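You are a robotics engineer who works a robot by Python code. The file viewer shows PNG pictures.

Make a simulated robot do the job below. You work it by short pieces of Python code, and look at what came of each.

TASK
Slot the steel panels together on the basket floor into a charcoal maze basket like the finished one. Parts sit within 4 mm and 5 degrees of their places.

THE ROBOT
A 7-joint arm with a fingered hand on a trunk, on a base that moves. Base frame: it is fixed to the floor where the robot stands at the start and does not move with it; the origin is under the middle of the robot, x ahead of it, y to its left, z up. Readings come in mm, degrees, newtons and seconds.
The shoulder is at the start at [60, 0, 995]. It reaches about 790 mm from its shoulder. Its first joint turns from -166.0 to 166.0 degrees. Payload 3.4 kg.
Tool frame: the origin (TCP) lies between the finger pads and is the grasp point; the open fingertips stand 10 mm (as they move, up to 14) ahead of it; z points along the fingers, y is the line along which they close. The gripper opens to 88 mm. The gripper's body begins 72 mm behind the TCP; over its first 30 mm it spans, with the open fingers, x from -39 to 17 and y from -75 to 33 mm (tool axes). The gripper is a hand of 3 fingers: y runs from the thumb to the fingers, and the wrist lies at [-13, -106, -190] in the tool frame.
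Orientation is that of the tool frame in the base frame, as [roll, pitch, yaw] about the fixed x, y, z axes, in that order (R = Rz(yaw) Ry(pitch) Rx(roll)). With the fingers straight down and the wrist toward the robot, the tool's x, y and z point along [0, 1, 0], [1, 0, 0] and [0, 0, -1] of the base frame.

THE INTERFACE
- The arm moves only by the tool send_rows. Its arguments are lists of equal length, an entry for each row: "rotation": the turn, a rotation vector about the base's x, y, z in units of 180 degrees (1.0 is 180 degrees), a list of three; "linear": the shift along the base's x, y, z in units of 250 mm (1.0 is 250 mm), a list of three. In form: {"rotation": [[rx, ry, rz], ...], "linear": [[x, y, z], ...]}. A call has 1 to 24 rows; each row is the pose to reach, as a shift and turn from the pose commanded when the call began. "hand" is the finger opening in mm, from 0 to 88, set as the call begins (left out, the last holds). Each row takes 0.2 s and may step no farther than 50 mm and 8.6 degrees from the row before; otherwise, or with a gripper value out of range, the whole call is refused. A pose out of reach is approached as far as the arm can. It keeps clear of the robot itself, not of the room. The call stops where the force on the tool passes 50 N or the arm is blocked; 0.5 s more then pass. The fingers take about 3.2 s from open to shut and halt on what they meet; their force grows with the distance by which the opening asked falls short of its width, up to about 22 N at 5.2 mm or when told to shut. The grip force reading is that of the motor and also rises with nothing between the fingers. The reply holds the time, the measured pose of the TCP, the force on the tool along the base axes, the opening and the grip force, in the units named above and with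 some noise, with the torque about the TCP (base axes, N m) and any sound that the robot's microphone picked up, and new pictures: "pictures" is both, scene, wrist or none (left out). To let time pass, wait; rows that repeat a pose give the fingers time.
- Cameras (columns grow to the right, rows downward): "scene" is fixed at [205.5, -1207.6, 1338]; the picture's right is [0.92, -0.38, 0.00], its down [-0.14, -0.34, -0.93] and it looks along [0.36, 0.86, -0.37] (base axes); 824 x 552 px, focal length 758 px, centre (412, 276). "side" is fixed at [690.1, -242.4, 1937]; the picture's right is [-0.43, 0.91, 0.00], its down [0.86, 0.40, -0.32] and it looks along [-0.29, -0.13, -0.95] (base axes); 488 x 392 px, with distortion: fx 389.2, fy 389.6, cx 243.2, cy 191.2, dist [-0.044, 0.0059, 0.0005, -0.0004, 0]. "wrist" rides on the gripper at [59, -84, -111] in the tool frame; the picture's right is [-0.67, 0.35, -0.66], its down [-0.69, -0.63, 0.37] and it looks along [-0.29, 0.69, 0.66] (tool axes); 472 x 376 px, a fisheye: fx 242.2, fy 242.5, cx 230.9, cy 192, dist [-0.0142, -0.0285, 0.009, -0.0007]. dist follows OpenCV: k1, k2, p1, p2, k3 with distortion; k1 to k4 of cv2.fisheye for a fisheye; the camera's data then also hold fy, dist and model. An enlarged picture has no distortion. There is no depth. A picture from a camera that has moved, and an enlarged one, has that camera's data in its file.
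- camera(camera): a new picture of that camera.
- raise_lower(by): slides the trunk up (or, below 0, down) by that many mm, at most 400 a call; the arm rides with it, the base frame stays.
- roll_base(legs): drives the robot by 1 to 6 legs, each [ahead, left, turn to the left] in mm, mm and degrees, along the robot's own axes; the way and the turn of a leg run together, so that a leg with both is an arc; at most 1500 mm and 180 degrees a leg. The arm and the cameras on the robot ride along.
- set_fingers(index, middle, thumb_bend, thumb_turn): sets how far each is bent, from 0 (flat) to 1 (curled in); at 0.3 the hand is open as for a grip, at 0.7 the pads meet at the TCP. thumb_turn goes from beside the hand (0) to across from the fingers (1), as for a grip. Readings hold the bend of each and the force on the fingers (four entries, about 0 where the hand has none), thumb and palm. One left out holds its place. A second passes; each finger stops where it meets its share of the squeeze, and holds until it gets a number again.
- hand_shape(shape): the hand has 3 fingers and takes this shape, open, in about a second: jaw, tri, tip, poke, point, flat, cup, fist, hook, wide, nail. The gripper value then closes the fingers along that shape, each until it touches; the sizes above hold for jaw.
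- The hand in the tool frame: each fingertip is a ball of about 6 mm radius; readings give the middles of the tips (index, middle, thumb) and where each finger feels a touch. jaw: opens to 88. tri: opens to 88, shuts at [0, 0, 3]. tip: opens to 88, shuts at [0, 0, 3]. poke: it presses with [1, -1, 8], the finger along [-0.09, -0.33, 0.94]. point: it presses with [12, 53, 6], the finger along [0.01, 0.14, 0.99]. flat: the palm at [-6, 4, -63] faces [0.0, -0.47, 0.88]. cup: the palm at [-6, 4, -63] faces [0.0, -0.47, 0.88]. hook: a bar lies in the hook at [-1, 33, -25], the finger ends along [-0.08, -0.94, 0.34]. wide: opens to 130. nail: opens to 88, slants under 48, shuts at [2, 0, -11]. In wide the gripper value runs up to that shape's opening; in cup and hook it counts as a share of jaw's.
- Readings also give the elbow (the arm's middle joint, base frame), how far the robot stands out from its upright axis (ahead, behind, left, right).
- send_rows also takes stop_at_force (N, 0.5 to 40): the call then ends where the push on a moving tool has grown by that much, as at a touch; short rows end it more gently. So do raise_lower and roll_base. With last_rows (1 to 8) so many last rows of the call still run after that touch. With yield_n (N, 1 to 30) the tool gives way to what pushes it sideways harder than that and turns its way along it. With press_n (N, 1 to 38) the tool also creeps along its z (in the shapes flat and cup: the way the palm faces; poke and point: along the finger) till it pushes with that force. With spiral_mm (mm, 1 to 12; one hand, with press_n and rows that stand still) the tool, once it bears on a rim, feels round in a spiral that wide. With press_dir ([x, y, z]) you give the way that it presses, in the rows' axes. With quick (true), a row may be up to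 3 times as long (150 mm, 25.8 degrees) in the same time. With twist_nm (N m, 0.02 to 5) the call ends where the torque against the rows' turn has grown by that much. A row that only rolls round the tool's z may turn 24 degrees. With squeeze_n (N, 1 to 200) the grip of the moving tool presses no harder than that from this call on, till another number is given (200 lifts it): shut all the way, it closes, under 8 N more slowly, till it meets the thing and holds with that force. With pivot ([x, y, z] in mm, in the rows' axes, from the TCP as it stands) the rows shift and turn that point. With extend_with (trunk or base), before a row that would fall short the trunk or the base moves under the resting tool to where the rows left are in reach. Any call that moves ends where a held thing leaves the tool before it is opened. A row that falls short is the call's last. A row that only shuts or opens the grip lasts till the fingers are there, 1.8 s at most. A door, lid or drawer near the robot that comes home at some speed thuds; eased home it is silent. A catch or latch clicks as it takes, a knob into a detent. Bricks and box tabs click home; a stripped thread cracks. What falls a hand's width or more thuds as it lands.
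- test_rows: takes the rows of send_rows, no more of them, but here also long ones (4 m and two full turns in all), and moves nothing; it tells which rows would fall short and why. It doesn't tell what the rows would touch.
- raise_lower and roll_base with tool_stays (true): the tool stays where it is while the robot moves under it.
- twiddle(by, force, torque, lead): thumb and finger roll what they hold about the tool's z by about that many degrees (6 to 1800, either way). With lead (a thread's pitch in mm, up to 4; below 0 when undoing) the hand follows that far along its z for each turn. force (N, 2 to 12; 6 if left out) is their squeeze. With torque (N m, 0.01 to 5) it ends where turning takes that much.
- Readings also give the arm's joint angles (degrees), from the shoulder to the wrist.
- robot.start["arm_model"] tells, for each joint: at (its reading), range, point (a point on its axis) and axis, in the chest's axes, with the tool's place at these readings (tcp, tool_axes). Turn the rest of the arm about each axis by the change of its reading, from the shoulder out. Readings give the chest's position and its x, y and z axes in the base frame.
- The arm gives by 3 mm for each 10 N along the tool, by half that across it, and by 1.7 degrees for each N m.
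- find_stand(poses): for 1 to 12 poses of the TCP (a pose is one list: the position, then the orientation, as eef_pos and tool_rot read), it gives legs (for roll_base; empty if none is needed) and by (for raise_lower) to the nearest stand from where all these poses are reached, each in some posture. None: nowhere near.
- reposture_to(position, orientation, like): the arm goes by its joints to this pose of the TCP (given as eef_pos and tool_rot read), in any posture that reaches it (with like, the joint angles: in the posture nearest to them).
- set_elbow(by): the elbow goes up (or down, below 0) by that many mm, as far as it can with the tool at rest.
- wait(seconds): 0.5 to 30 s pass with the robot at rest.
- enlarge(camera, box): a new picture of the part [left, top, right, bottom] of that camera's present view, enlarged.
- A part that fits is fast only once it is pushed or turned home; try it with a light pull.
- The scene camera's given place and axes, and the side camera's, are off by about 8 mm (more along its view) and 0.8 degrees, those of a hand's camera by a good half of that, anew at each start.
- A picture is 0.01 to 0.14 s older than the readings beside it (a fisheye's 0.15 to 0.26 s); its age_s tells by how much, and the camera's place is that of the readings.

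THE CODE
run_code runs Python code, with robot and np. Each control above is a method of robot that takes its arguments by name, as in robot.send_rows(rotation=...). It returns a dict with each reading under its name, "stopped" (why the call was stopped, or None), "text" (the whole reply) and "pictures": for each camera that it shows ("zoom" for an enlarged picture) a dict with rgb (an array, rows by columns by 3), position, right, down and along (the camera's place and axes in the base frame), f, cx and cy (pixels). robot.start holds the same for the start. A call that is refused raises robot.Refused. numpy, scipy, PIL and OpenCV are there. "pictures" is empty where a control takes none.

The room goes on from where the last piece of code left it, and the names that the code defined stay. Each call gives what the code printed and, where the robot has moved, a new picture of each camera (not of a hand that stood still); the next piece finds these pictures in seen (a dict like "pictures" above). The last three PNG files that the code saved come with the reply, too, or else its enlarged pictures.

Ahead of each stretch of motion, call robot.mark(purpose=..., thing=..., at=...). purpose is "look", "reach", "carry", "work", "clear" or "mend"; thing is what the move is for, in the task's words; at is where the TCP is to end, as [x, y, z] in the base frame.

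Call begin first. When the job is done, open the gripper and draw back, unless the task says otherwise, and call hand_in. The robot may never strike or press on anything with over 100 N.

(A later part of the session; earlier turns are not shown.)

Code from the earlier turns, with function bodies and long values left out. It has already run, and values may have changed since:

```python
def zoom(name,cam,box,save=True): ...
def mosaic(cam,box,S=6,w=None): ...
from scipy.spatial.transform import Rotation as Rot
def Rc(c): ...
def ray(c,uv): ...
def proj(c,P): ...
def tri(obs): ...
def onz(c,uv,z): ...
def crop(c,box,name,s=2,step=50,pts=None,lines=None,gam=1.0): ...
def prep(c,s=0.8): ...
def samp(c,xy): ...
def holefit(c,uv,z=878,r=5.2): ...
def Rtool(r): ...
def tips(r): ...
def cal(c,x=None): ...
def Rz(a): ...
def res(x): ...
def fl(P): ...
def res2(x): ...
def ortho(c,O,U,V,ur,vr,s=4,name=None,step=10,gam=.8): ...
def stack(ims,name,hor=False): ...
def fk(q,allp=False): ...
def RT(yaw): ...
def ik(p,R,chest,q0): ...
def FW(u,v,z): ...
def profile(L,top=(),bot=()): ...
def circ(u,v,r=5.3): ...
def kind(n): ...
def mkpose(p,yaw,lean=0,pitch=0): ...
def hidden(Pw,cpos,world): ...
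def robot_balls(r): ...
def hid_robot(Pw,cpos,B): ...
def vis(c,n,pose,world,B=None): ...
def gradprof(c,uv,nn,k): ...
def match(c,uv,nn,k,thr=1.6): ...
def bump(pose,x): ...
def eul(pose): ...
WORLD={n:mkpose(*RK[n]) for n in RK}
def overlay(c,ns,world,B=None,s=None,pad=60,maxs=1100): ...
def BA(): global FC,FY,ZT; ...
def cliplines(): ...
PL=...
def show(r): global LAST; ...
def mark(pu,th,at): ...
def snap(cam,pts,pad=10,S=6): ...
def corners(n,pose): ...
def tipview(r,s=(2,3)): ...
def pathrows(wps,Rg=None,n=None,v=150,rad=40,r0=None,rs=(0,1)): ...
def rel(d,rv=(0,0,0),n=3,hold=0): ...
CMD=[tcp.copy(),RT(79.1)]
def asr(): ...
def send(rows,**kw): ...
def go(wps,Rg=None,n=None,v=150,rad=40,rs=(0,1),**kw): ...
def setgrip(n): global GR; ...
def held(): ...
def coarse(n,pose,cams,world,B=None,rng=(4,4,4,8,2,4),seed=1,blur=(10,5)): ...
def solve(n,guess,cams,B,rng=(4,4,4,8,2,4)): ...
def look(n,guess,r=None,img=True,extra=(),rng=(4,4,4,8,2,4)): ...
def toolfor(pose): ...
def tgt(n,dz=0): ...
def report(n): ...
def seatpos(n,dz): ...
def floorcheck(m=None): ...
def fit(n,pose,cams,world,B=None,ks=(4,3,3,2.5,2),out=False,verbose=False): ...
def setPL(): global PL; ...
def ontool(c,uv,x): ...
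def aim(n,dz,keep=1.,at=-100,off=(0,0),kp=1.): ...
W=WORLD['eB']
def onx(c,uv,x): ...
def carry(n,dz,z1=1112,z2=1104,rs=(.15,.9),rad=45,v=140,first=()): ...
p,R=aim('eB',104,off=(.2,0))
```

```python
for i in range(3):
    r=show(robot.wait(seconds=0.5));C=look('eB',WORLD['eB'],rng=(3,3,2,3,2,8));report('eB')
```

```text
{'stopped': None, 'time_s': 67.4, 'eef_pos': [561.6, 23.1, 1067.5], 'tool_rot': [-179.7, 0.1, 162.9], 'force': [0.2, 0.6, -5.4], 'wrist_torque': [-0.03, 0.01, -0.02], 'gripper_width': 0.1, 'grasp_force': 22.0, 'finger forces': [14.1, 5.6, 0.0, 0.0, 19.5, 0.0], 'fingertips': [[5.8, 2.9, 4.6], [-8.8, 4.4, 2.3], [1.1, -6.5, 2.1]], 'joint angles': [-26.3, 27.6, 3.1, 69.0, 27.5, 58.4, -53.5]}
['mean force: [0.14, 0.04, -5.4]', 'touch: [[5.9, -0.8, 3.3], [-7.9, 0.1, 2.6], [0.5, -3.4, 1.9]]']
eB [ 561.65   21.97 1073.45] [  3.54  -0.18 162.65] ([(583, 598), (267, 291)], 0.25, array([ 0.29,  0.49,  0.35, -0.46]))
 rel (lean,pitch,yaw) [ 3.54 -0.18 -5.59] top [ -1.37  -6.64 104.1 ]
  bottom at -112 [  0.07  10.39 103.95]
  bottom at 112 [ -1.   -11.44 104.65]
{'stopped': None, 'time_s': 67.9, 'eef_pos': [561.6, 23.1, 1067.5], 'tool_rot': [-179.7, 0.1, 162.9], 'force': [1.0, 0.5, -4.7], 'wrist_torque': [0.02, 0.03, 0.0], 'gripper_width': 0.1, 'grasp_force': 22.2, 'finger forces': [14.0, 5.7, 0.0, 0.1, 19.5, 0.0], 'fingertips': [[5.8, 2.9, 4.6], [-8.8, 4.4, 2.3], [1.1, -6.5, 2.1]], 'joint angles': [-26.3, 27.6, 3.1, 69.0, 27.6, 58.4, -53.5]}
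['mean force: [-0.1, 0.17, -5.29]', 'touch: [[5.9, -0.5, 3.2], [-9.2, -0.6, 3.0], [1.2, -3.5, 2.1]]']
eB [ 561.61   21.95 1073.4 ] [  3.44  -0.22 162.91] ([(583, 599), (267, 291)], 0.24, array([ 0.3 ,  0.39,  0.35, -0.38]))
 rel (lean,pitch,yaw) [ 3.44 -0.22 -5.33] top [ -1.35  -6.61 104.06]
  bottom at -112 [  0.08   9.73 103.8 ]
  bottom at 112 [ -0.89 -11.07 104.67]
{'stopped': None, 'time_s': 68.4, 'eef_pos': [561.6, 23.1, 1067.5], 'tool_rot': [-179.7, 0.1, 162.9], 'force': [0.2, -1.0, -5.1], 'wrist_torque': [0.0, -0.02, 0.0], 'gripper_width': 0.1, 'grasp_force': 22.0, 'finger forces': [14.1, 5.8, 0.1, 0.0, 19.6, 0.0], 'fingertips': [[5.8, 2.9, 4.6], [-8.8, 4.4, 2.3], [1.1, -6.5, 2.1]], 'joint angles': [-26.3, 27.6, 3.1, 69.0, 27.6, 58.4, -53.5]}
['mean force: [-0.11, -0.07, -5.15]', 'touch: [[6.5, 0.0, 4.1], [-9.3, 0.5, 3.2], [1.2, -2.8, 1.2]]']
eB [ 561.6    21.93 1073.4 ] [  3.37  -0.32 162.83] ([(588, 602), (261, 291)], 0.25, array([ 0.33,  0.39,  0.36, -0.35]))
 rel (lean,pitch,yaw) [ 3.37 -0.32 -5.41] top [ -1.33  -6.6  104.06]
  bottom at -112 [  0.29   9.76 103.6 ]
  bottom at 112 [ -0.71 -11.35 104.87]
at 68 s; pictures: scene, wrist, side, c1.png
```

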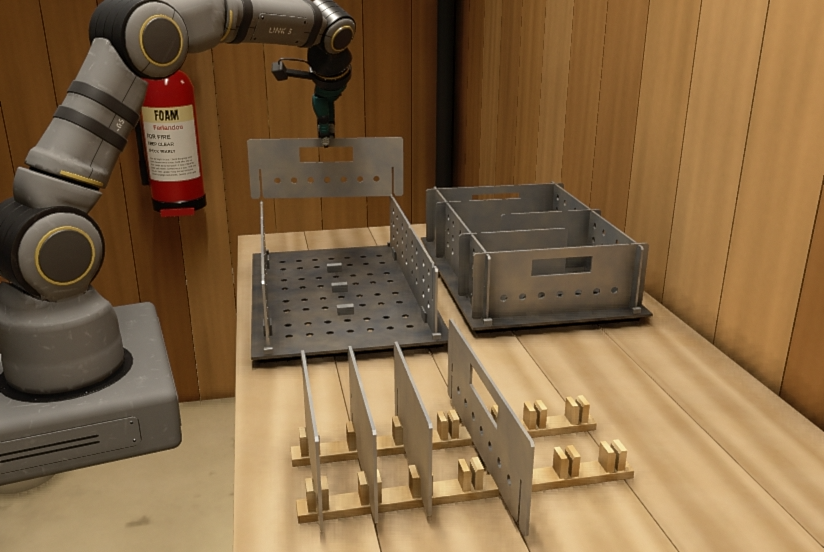

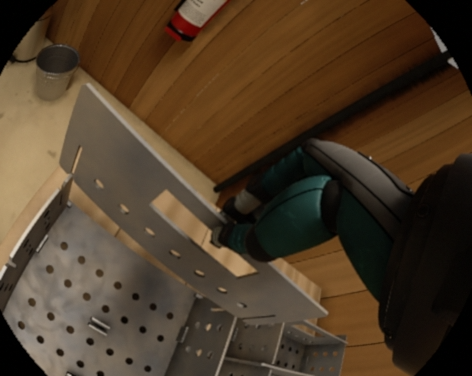

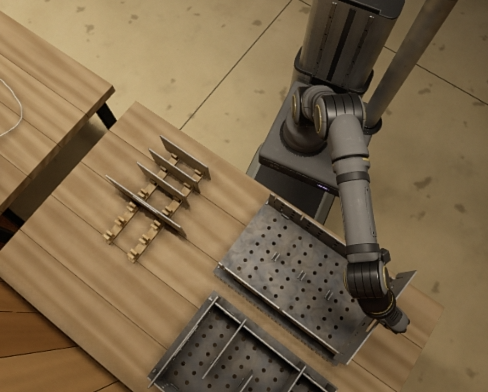

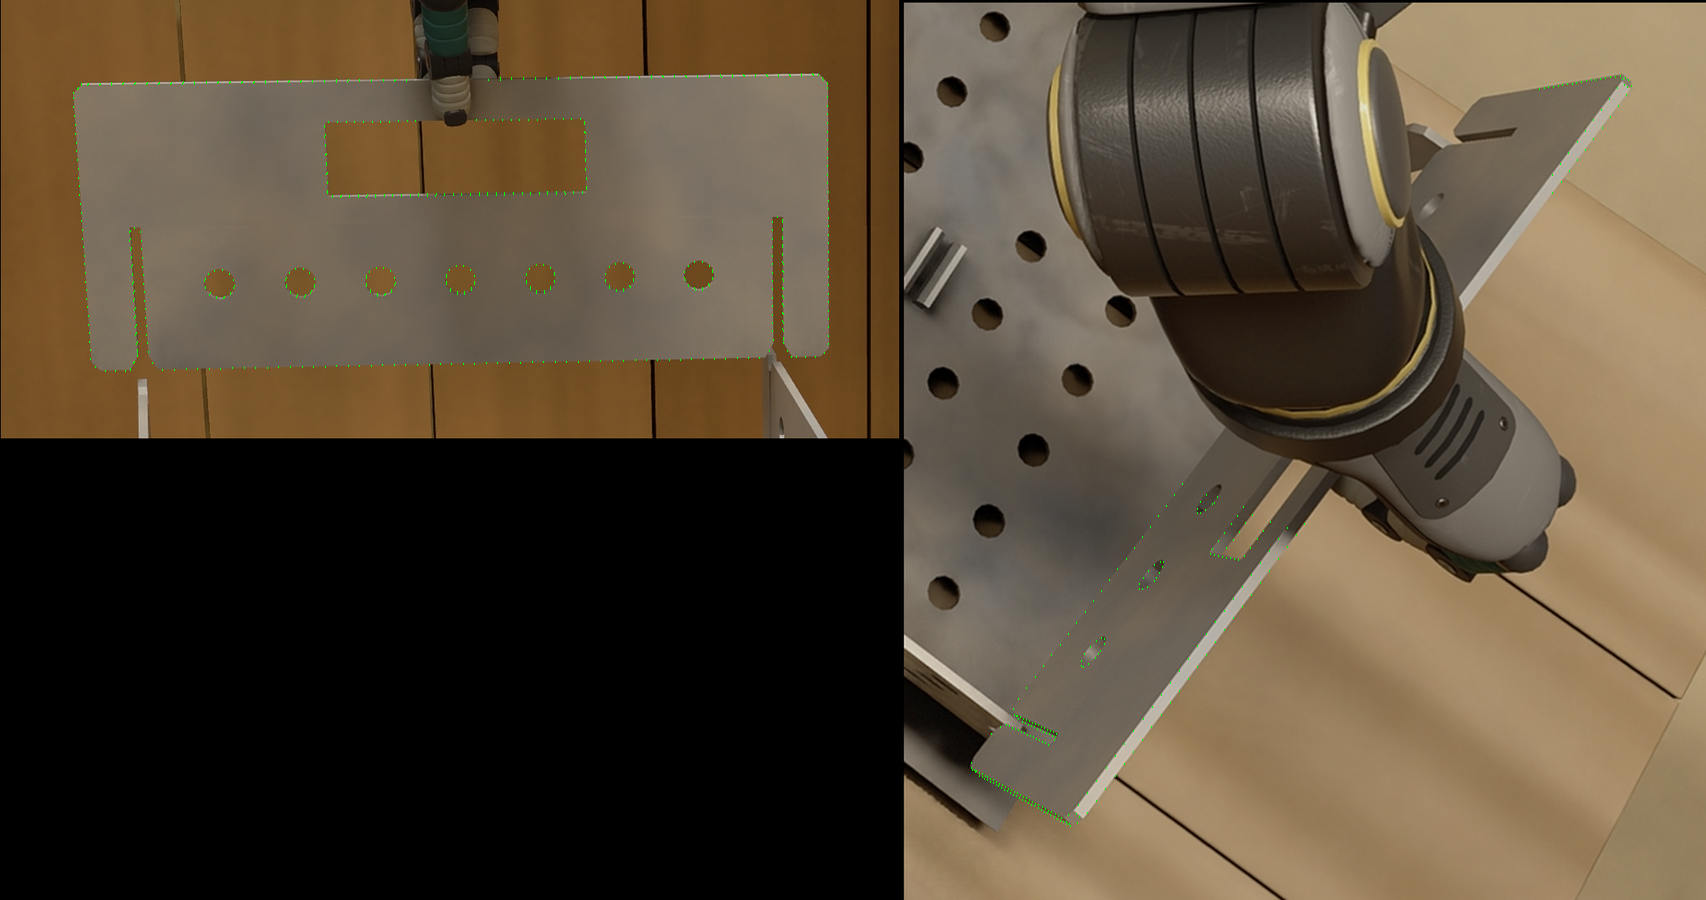

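```python
setgrip('eB');p,R=aim('eB',102.5,off=(.2,0))
r=go([p],R,n=7);C=look('eB',held(),extra=corners('eB',tgt('eB',50)),rng=(3,3,2,3,2,8));report('eB')
```

```text
{'stopped': None, 'time_s': 70.1, 'eef_pos': [559.5, 22.7, 1065.7], 'tool_rot': [-179.6, -0.2, 168.5], 'force': [0.8, -0.7, -5.4], 'wrist_torque': [-0.01, 0.01, 0.0], 'gripper_width': 0.1, 'grasp_force': 22.1, 'finger forces': [13.9, 5.6, 0.1, 0.1, 19.1, 0.0], 'fingertips': [[5.8, 2.9, 4.6], [-8.8, 4.4, 2.3], [1.1, -6.5, 2.1]], 'joint angles': [-24.5, 29.6, 4.8, 66.3, 28.8, 62.2, -58.9]}
['touch: [[5.9, -0.2, 2.6], [-9.7, 0.8, 2.9], [1.5, -3.3, 2.2]]', "joints allow a turn about the tool's z of: [130.0, -30.0]"]
cmd [ 559.34   22.78 1065.34] [180.    -0.   168.41]
eB [ 560.12   20.86 1071.49] [  3.24  -0.81 169.85] ([(614, 642), (265, 278)], 0.25, array([ 0.3 ,  0.45,  0.26, -0.46]))
 rel (lean,pitch,yaw) [ 3.24 -0.81  1.61] top [ -0.1   -5.24 102.15]
  bottom at -112 [  1.21  -2.7  100.73]
  bottom at 112 [  1.1    3.58 103.9 ]
at 70 s; pictures: scene, wrist, side, c1.png
```

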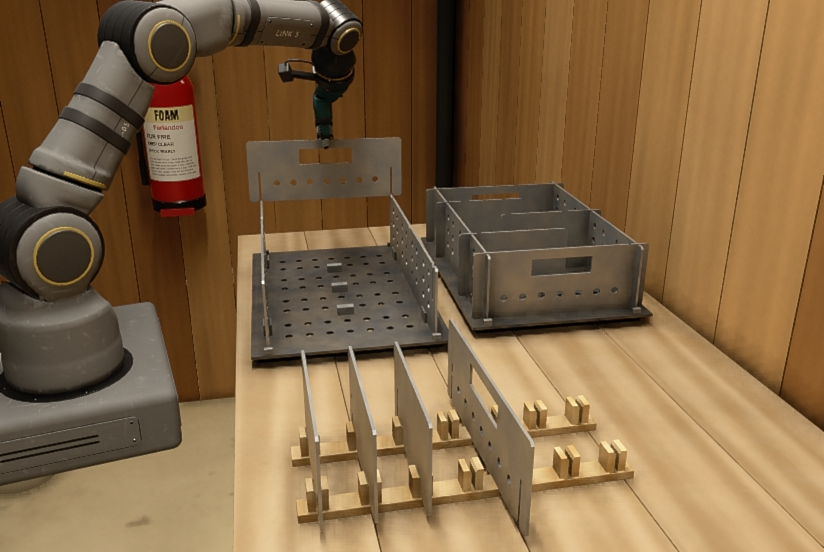

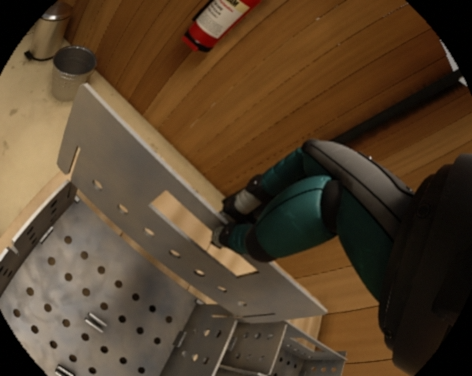

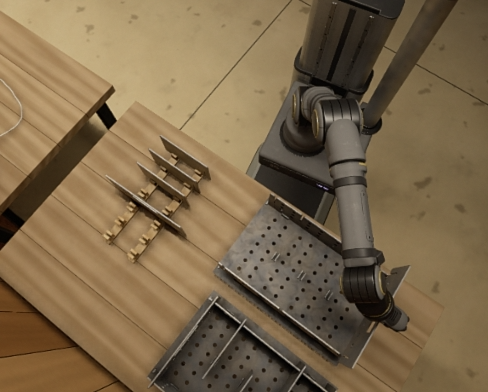

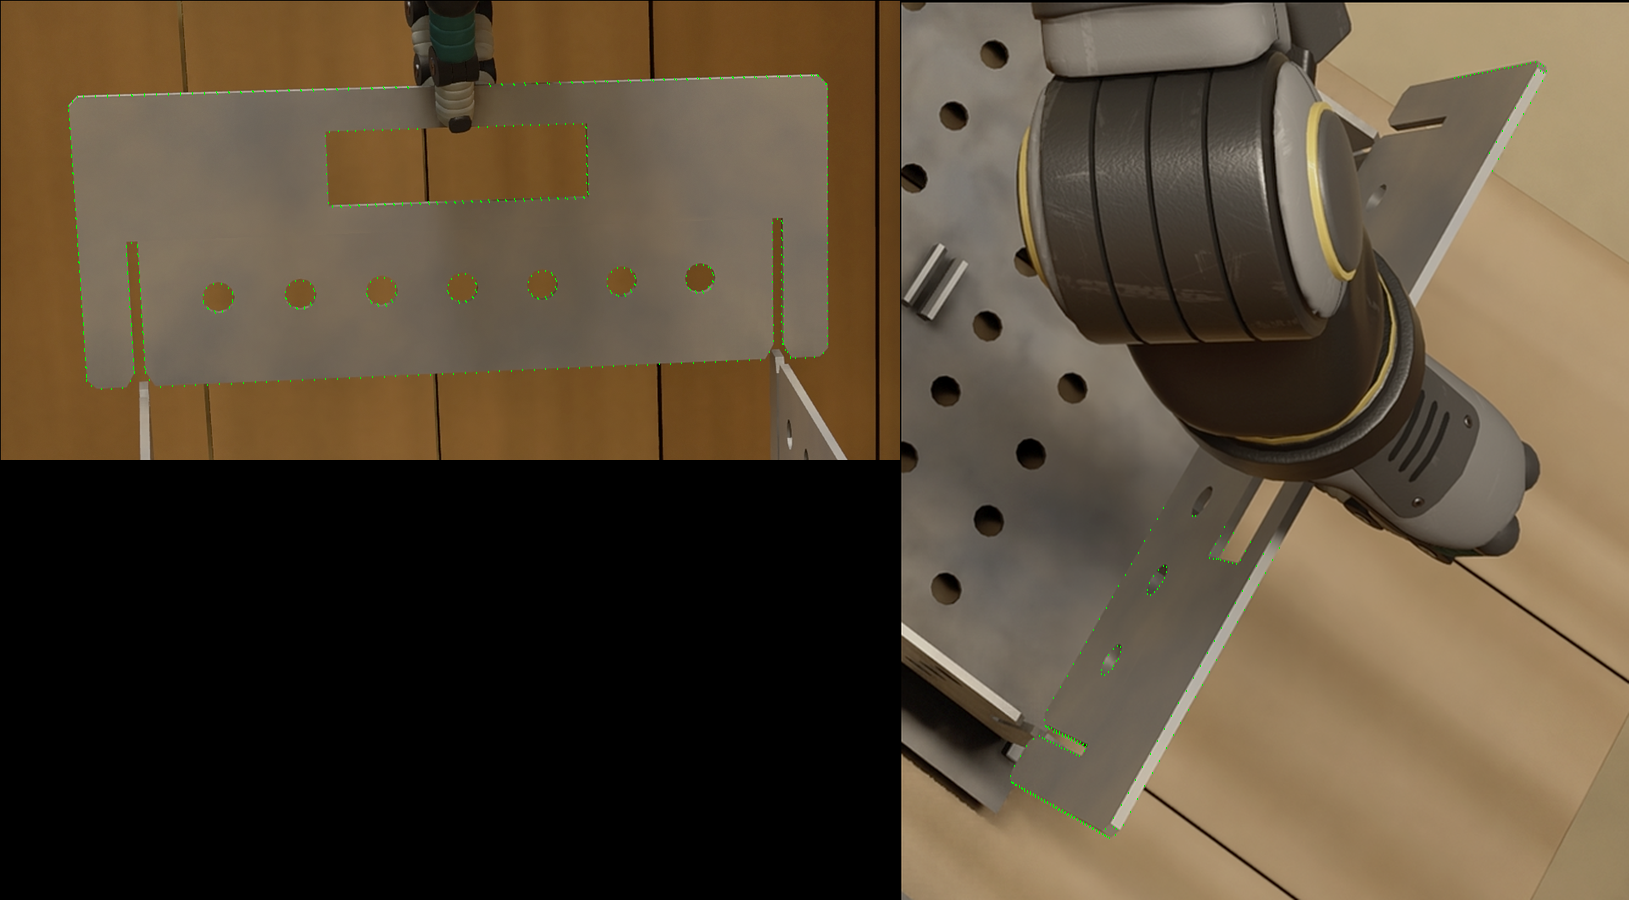

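```python
def part(R,k): return Rot.from_rotvec(k*Rot.from_matrix(R@CMD[1].T).as_rotvec()).as_matrix()@CMD[1]
setgrip('eB');p1,R=aim('eB',97,off=(.6,0));ey=tgt('eB')[1][:,1];ex=tgt('eB')[1][:,0]
p2=seatpos('eB',60)-1.5*ey+.2*ex
r=go([p1,p2],part(R,.75),n=12,rs=(0,.2),rad=4,stop_at_force=5);C=look('eB',tgt('eB',60),rng=(3,3,4,4,2,4));report('eB')
```

```text
{'stopped': None, 'time_s': 73.0, 'eef_pos': [559.8, 20.1, 1024.1], 'tool_rot': [179.9, -0.1, 167.2], 'force': [-0.2, 0.8, -5.4], 'wrist_torque': [0.0, 0.01, -0.01], 'gripper_width': 0.1, 'grasp_force': 22.2, 'finger forces': [14.0, 5.5, 0.0, 0.1, 19.0, 0.0], 'fingertips': [[5.8, 2.9, 4.6], [-8.8, 4.4, 2.3], [1.1, -6.5, 2.1]], 'joint angles': [-23.3, 28.9, 5.8, 75.3, 30.9, 54.1, -62.8]}
['touch: [[6.4, 0.3, 3.6], [-8.8, 1.2, 2.5], [1.0, -3.5, 0.8]]', "joints allow a turn about the tool's z of: [140.0, -40.0]"]
cmd [ 558.57   19.68 1023.29] [180.    0.  167.2]
eB [ 558.89   17.91 1029.21] [  3.26  -0.13 168.6 ] ([(528, 567), (257, 268)], 0.24, array([ 0.29,  0.17,  0.22, -0.24]))
 rel (lean,pitch,yaw) [ 3.26 -0.13  0.36] top [ 0.5  -2.1  59.86]
  bottom at -112 [ 0.69  2.88 59.77]
  bottom at 112 [ 0.68  4.29 60.27]
at 73 s; pictures: scene, wrist, side, c1.png
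```

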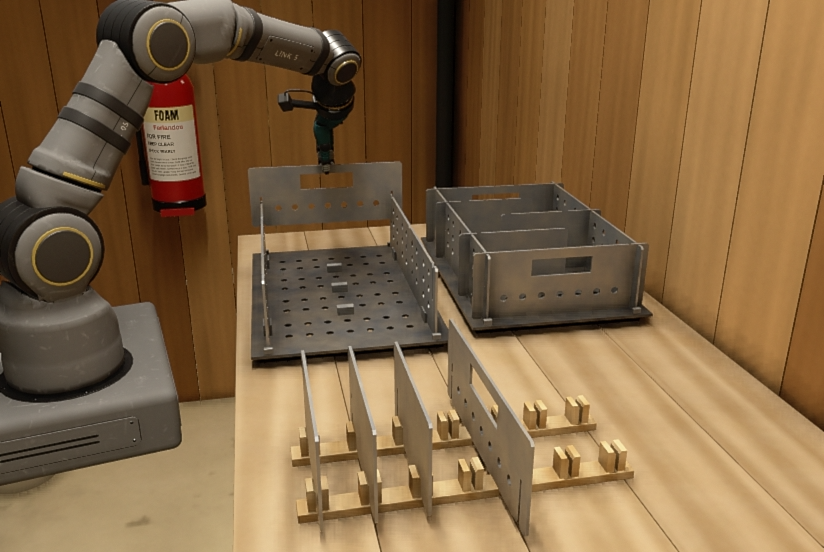

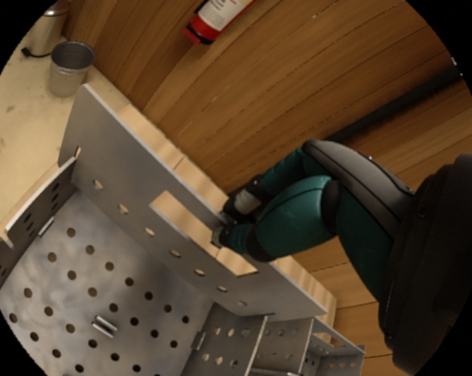

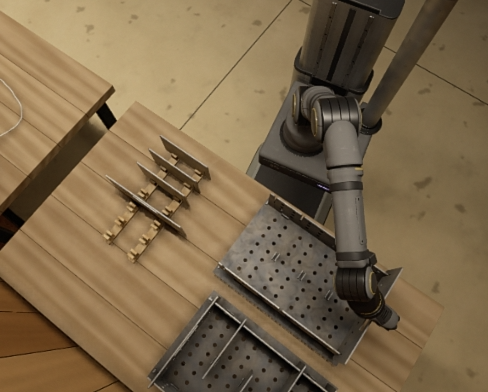

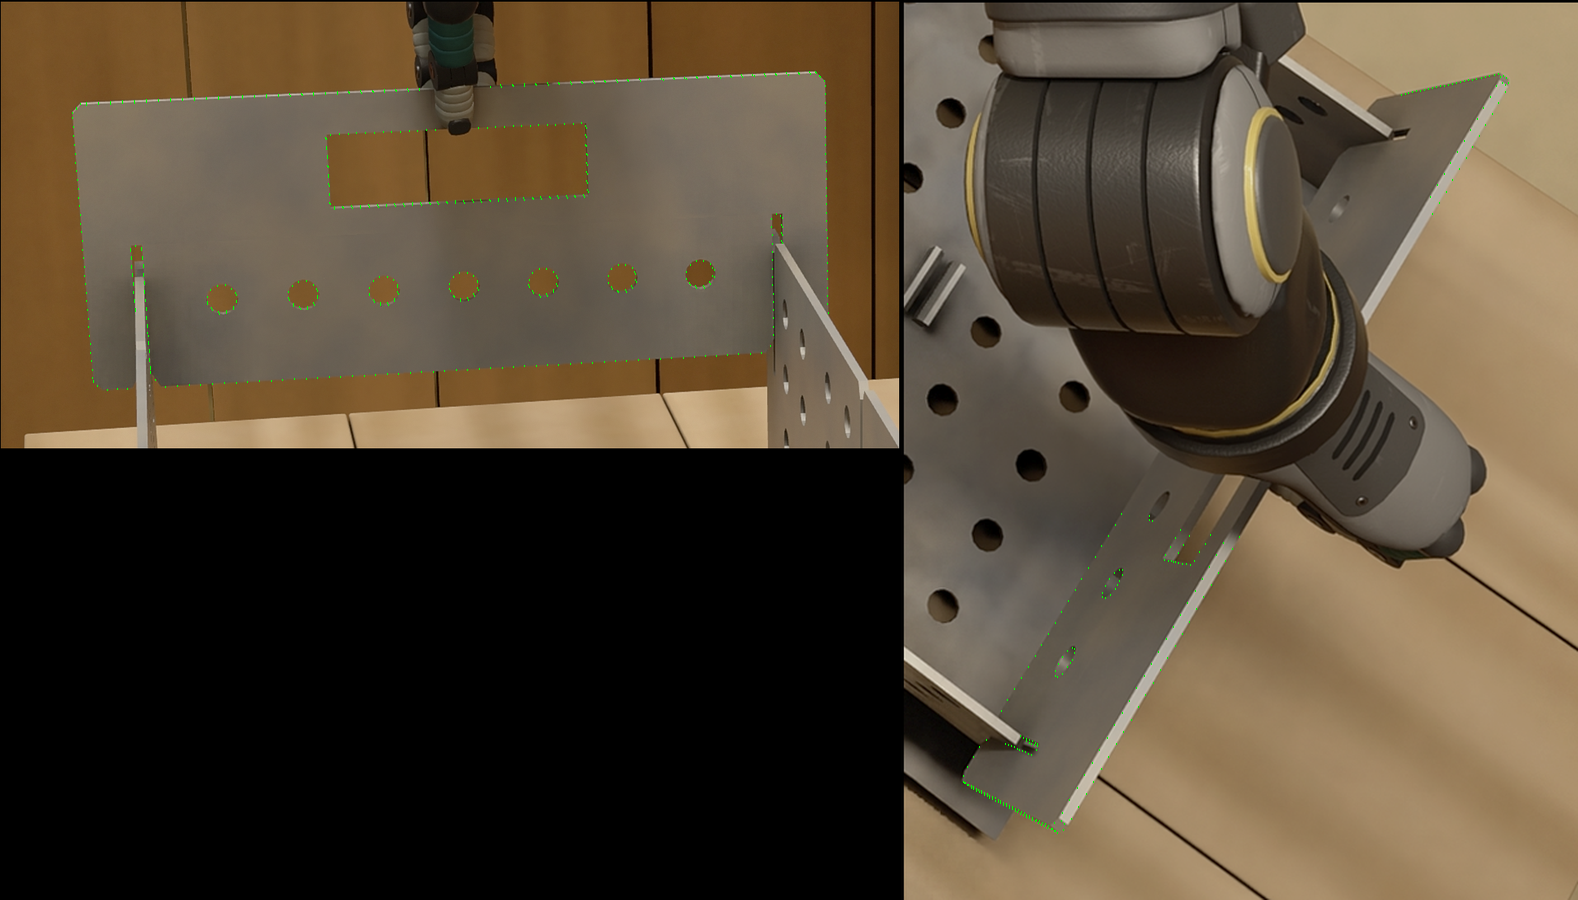

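```python
setgrip('eB')
r=go([CMD[0]+[0,0,-14]-.5*ey-.3*ex,seatpos('eB',25)-.4*ey+.2*ex,seatpos('eB',-1.5)+.2*ex],n=16,rad=6,stop_at_force=9);C=look('eB',tgt('eB'),rng=(3,3,4,3,2,2));report('eB')
```

```text
{'stopped': None, 'time_s': 76.3, 'eef_pos': [559.2, 18.4, 964.7], 'tool_rot': [179.8, -0.2, 167.2], 'force': [1.0, 0.6, -3.1], 'wrist_torque': [0.01, -0.01, -0.04], 'gripper_width': 0.1, 'grasp_force': 21.2, 'finger forces': [14.2, 5.4, 0.0, 0.0, 19.8, 0.0], 'fingertips': [[5.8, 2.9, 4.6], [-8.8, 4.4, 2.3], [1.1, -6.5, 2.1]], 'joint angles': [-21.5, 32.2, 8.0, 81.8, 33.6, 45.8, -69.2]}
['touch: [[5.9, 0.3, 3.5], [-9.0, 0.7, 3.1], [0.5, -2.6, 1.5]]', "joints allow a turn about the tool's z of: [140.0, -50.0]"]
cmd [558.57  18.05 962.04] [180.    0.  167.2]
eB [559.13  16.28 969.37] [  1.03   0.02 168.28] ([(478, 520), (245, 255)], 0.22, array([ 0.3 ,  0.04,  0.15, -0.39]))
 rel (lean,pitch,yaw) [1.03 0.02 0.04] top [-0.07 -0.55  0.02]
  bottom at -112 [-0.11  1.17  0.08]
  bottom at 112 [-0.11  1.32 -0.01]
at 76 s; pictures: scene, wrist, side, c1.png
```

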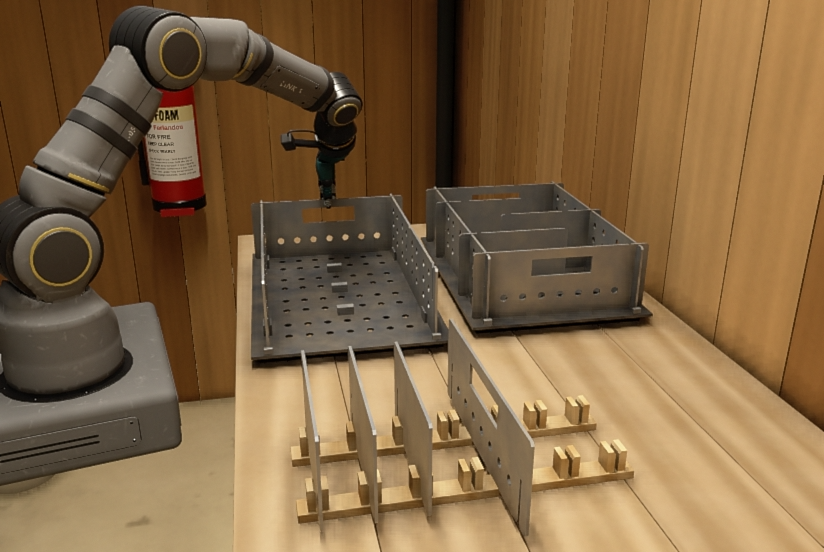

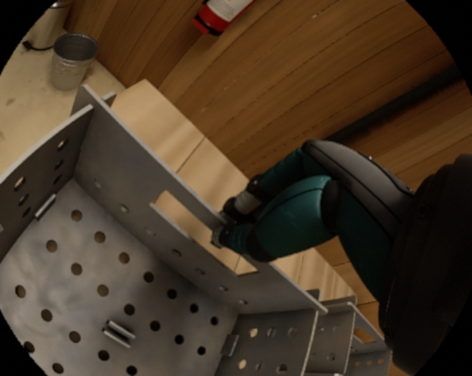

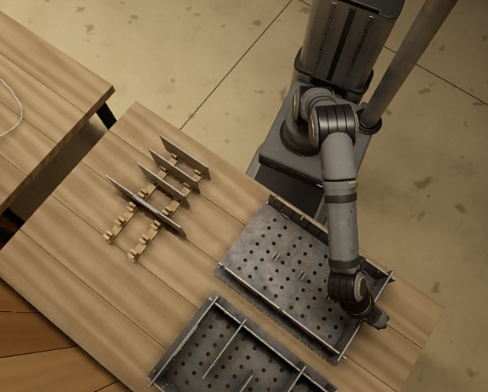

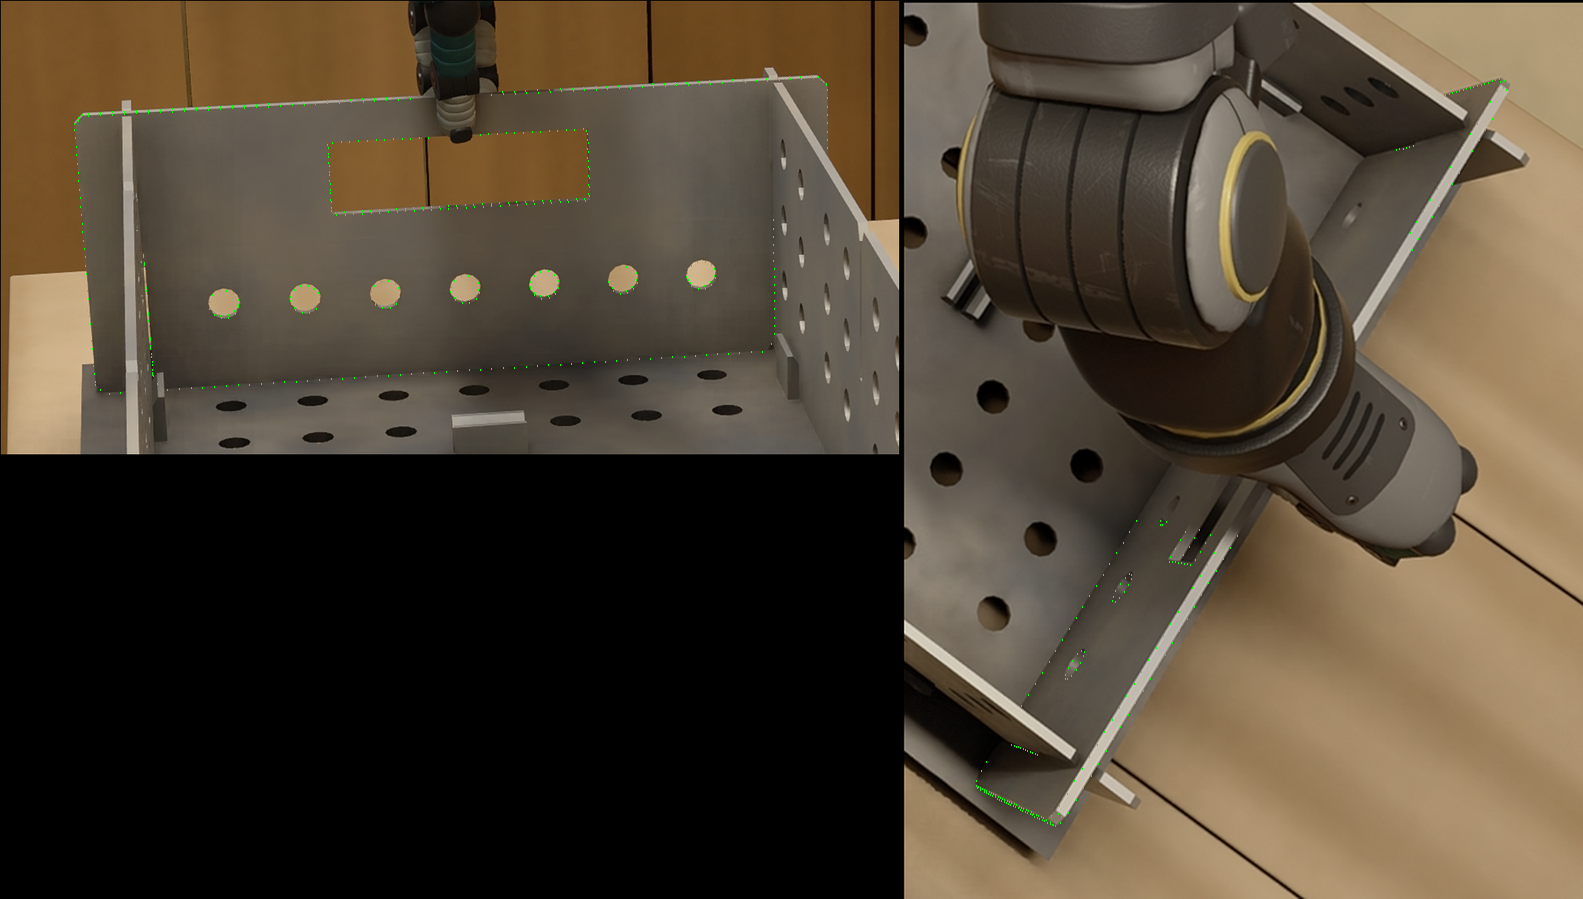

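```python
def release_and_reach(th0,n,th1,depth,hand=18,dx=0,z1=1030,z2=1025,rs=(.08,.85)):
    mark('clear',th0,CMD[0]+[0,0,60])
    r=send(rel([0,0,0],n=1),hand=hand)
    W=WORLD[n];g=W[0]+[0,0,-depth]+dx*W[1][:,0]
    mark('reach',th1,g)
    rows=pathrows([np.r_[CMD[0][:2],z1],np.r_[g[:2],z2],g],RT(eul(W)[2]),v=160,rad=30,r0=asr(),rs=rs);t=robot.test_rows(**rows)['text'];print(len(rows['linear']),t)
    if t.startswith('every') and r['gripper_width']>hand-4:
        r=send(rows);print('tips in panel',(tips(r)-W[0])@W[1]);return tipview(r,(1.6,2.6))
A2,B2=release_and_reach('steel end panel','eA','loose steel end panel',5,hand=20,z2=1035)
```

```text
{'stopped': None, 'time_s': 77.9, 'eef_pos': [558.5, 18.2, 962.8], 'tool_rot': [179.9, -0.1, 167.2], 'force': [0.1, 0.4, -0.6], 'wrist_torque': [0.02, 0.02, 0.0], 'gripper_width': 22.0, 'grasp_force': 0.0, 'finger forces': [0.0, 0.1, 0.0, 0.0, 0.0, 0.0], 'fingertips': [[4.6, 16.5, 3.8], [-9.6, 16.0, 2.9], [-0.1, -17.4, 1.5]], 'joint angles': [-21.5, 32.2, 8.0, 82.0, 33.6, 45.7, -69.2]}
['mean force: [0.26, 0.03, -0.49]', "joints allow a turn about the tool's z of: [140.0, -50.0]"]
cmd [558.57  18.05 962.04] [180.    0.  167.2]
24 every row is in reach
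fingertips at the last pose, as now bent (base frame): [[551.0, -612.0, 953.0], [548.0, -627.0, 953.0], [518.0, -612.0, 954.0]]
{'stopped': None, 'time_s': 84.0, 'eef_pos': [535.1, -616.6, 956.5], 'tool_rot': [-179.8, -0.1, 80.5], 'force': [-0.4, 0.7, 0.0], 'wrist_torque': [0.01, -0.01, -0.02], 'gripper_width': 22.0, 'grasp_force': 0.1, 'finger forces': [0.0, 0.0, 0.0, 0.0, 0.0, 0.0], 'fingertips': [[4.6, 16.5, 3.8], [-9.6, 16.0, 2.9], [-0.1, -17.4, 1.5]], 'joint angles': [26.7, 26.0, -24.5, 95.2, 52.4, 41.1, -71.5]}
["joints allow a turn about the tool's z of: [150.0, -80.0]"]
cmd [ 533.58 -614.65  955.42] [180.    -0.    80.45]
tips in panel [[  2.95 -18.31  -7.78]
 [-11.25 -17.82  -6.9 ]
 [ -1.78  15.58  -5.36]]
at 84 s; pictures: scene, wrist, side, c1.png, c2.png
```

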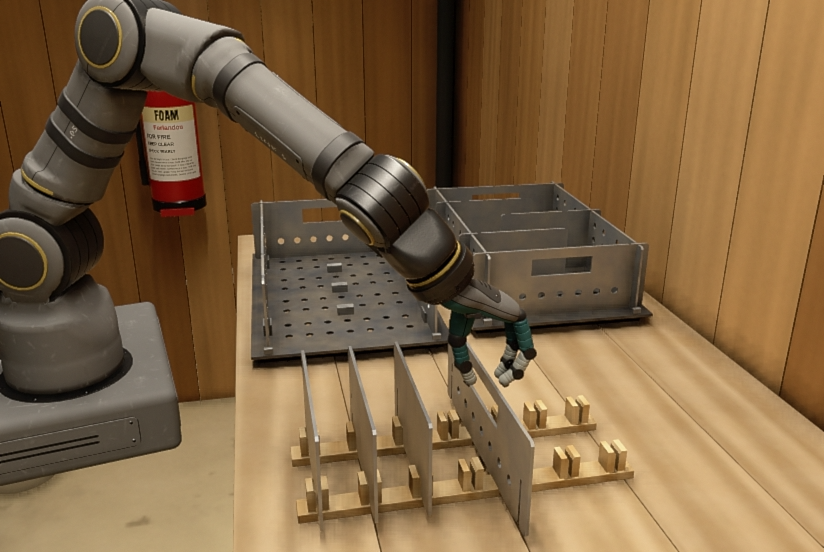

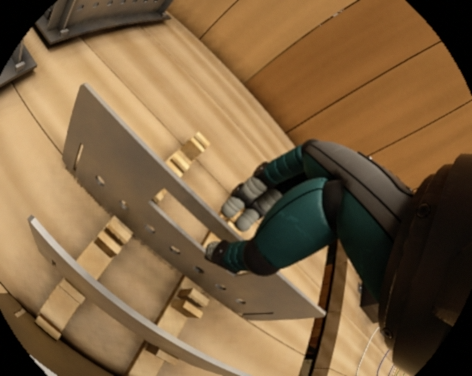

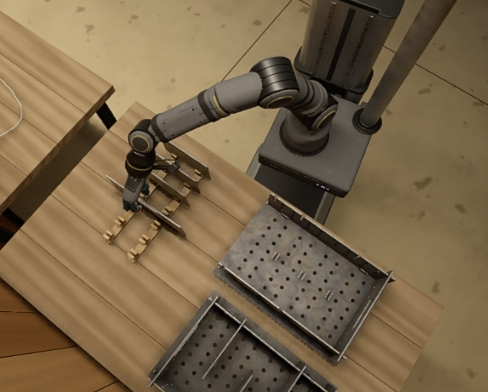

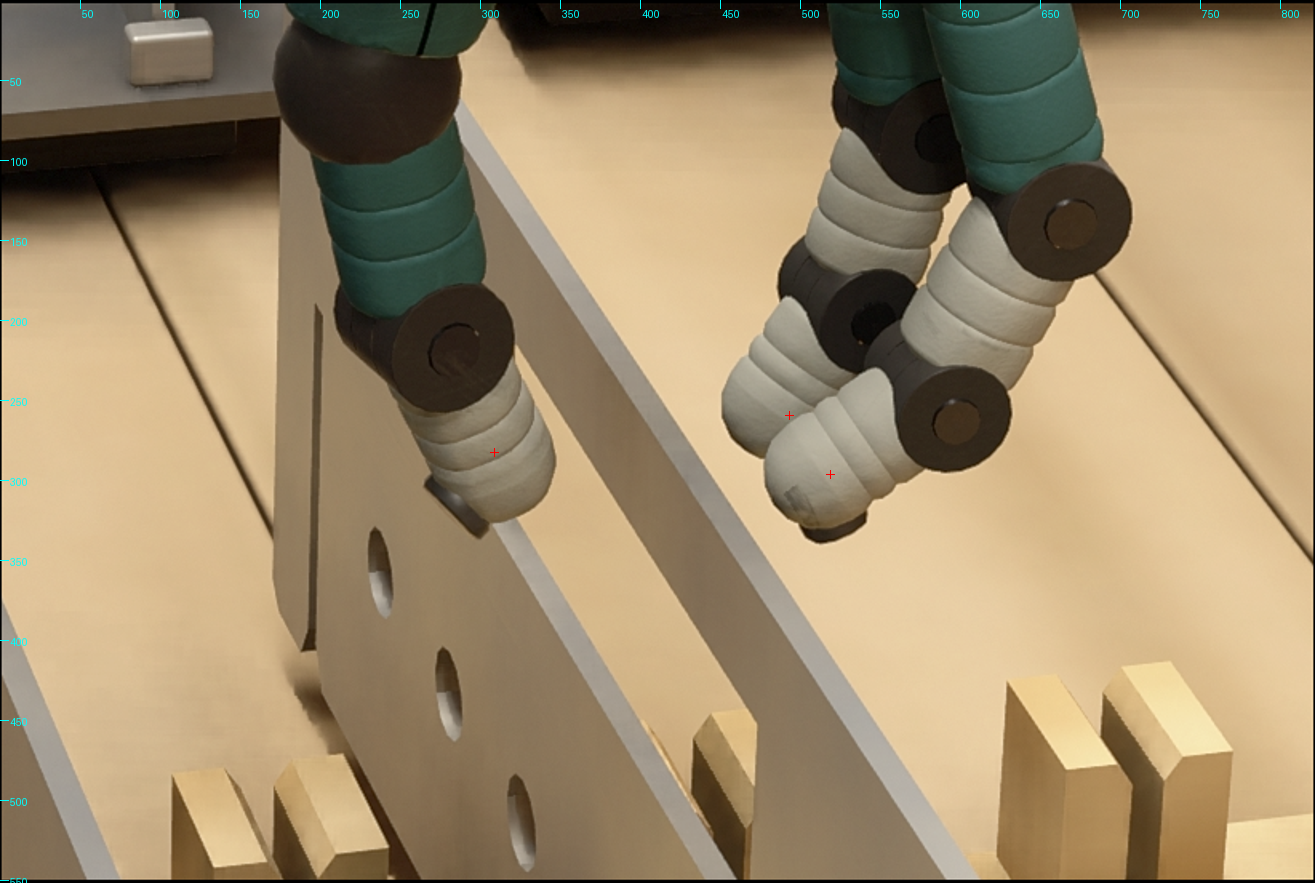

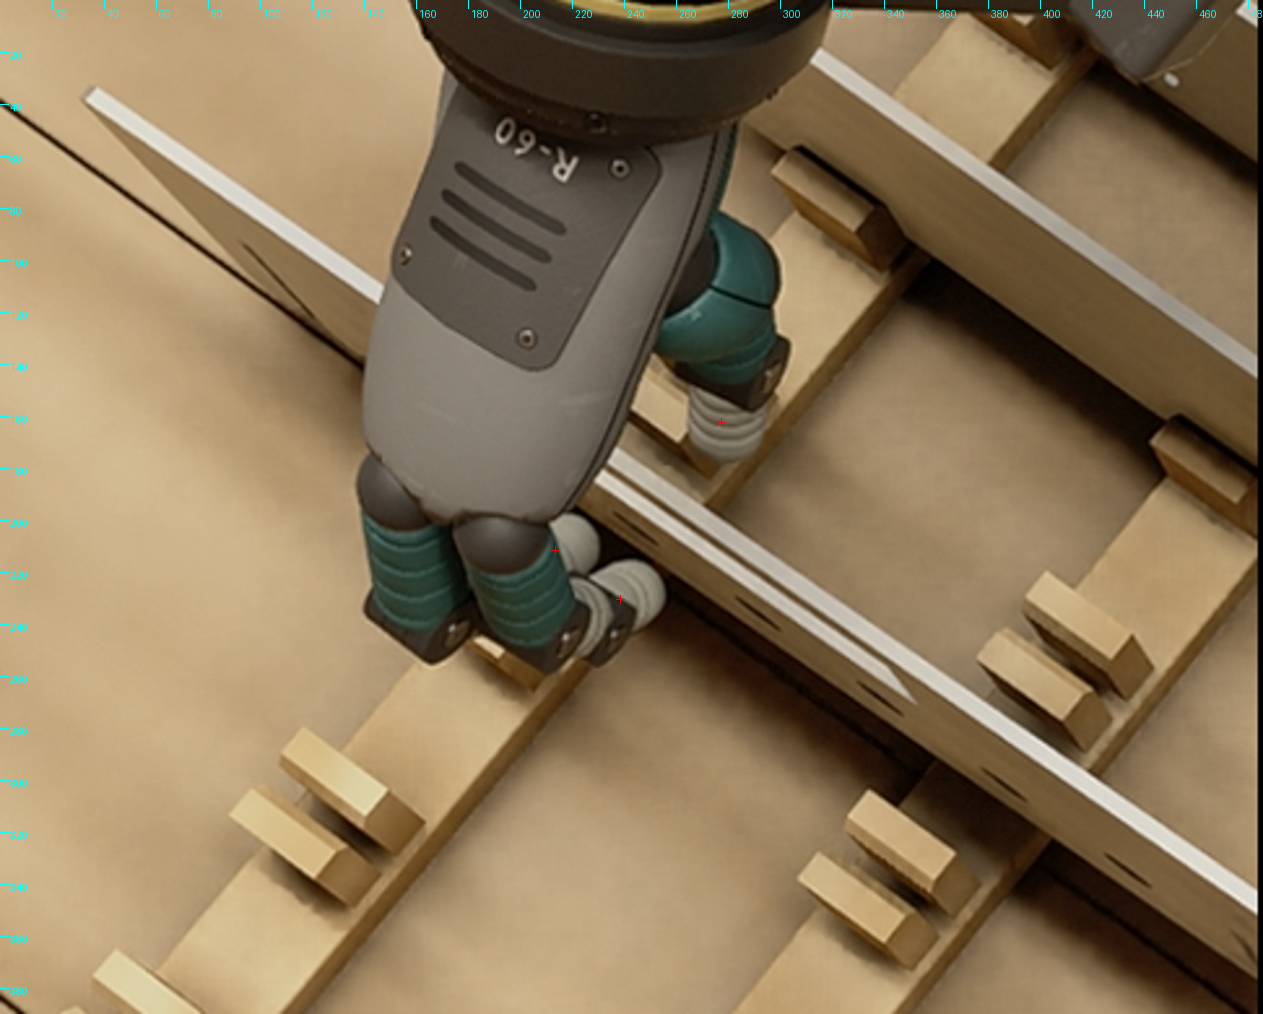

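```python
_pr=pathrows
def pathrows(wps,Rg=None,n=None,v=150,rad=40,r0=None,rs=(0,1)):
    o=_pr(wps,Rg,n,v,rad,r0,rs);A=np.array(o['rotation']);a=np.linalg.norm(A,axis=1)
    if a[-1]*180>20:
        i0=int((a<1e-9).sum());i1=int(np.argmax(a>a[-1]-1e-9))+1;m=i1-i0;t=(np.arange(m)+.5)/m
        for ramp in(.45,.35,.25,.15):
            w=np.sin(np.pi/2*np.clip(np.minimum(t,1-t)/ramp,0,1));w/=w.sum()
            if w.max()*a[-1]*180<8.4:break
        A[i0:i1]=np.cumsum(w)[:,None]*A[-1];o['rotation']=A.tolist()
    return o
def grab(n,d=(0,0,0),lean=3.):
    W=WORLD[n];r=send(rel(W[1]@np.array(d,float),n=1),hand=0) if not any(d) else send(rel(W[1]@np.array(d,float),n=1,hold=6),hand=0)
    C=look(n,W,img=False);p,R=WORLD[n]
    setgrip(n);global GR
    g=CMD[0]+3*CMD[1][:,2];loc=(g-p)@R;R2=mkpose(p,eul(WORLD[n])[2],lean)[1];GR=((g-R2@loc-CMD[0])@CMD[1],CMD[1].T@R2)
    return r['grasp_force']>18 and min(r['finger forces'][0],r['finger forces'][1])>2 and abs(eul(WORLD[n])[0])<3
if grab('eA',(0,.3,-.8)):
    mark('carry','loose steel end panel',PL['eA'][0]+[0,0,-5])
    C=carry('eA',109,z1=1108,z2=1102,rs=(.27,.99),rad=30,v=110)
```

```text
{'stopped': None, 'time_s': 87.1, 'eef_pos': [533.4, -614.2, 954.5], 'tool_rot': [-179.8, -0.1, 80.5], 'force': [-0.8, -1.7, 0.6], 'wrist_torque': [-0.03, -0.01, -0.02], 'gripper_width': 0.0, 'grasp_force': 21.8, 'finger forces': [11.9, 9.6, 0.0, 0.0, 21.3, 0.0], 'fingertips': [[3.2, 5.4, 2.8], [-7.6, 5.0, 2.7], [-0.2, -4.7, 1.7]], 'joint angles': [26.8, 26.1, -24.3, 95.4, 52.6, 40.9, -71.9]}
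['mean force: [0.31, 0.45, -0.21]', 'touch: [[4.4, 1.9, 3.2], [-7.8, 1.4, 2.8], [-0.4, -2.2, 2.0]]', "joints allow a turn about the tool's z of: [150.0, -80.0]"]
cmd [ 533.28 -614.6   954.62] [180.    -0.    80.45]
eA [ 534.09 -615.37  960.41] [ 0.27  0.01 78.9 ] ([(419, 439), (376, 382)], 0.2, array([-0.01,  0.11,  0.18,  0.24]))
24 every row is in reach
fingertips at the last pose, as now bent (base frame): [[487.0, -311.0, 1070.0], [499.0, -313.0, 1070.0], [489.0, -322.0, 1071.0]]
every row is in reach
fingertips at the last pose, as now bent (base frame): [[487.0, -311.0, 958.0], [499.0, -313.0, 958.0], [489.0, -322.0, 959.0]]
{'stopped': None, 'time_s': 92.2, 'eef_pos': [491.1, -315.2, 1072.7], 'tool_rot': [-179.8, 0.0, 169.7], 'force': [0.1, -0.4, -4.8], 'wrist_torque': [-0.03, 0.0, 0.02], 'gripper_width': 0.0, 'grasp_force': 21.5, 'finger forces': [11.6, 9.2, 0.0, 0.1, 20.6, 0.0], 'fingertips': [[5.7, 6.0, 3.8], [-8.8, 3.4, 3.0], [0.8, -5.1, 2.6]], 'joint angles': [9.3, 5.6, -10.4, 97.9, 37.4, 85.0, -105.7]}
['touch: [[6.3, 3.0, 2.5], [-6.7, -0.2, 2.6], [-0.2, -0.4, 2.5]]', "joints allow a turn about the tool's z of: [160.0, -60.0]"]
cmd [ 489.05 -317.12 1072.48] [180.    0.  169.8]
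eA [ 488.87 -316.63 1077.81] [  2.8    2.65 160.28] ([(588, 601), (379, 396)], 0.2, array([ 0.18,  0.3 ,  0.21, -0.51]))
 rel (lean,pitch,yaw) [ 2.8   2.65 -7.96] top [  0.88  -4.32 108.46]
  bottom at -112 [ -1.82  16.66 113.87]
  bottom at 112 [ -4.22 -14.34 103.51]
at 92 s; pictures: scene, wrist, side, c1.png
```

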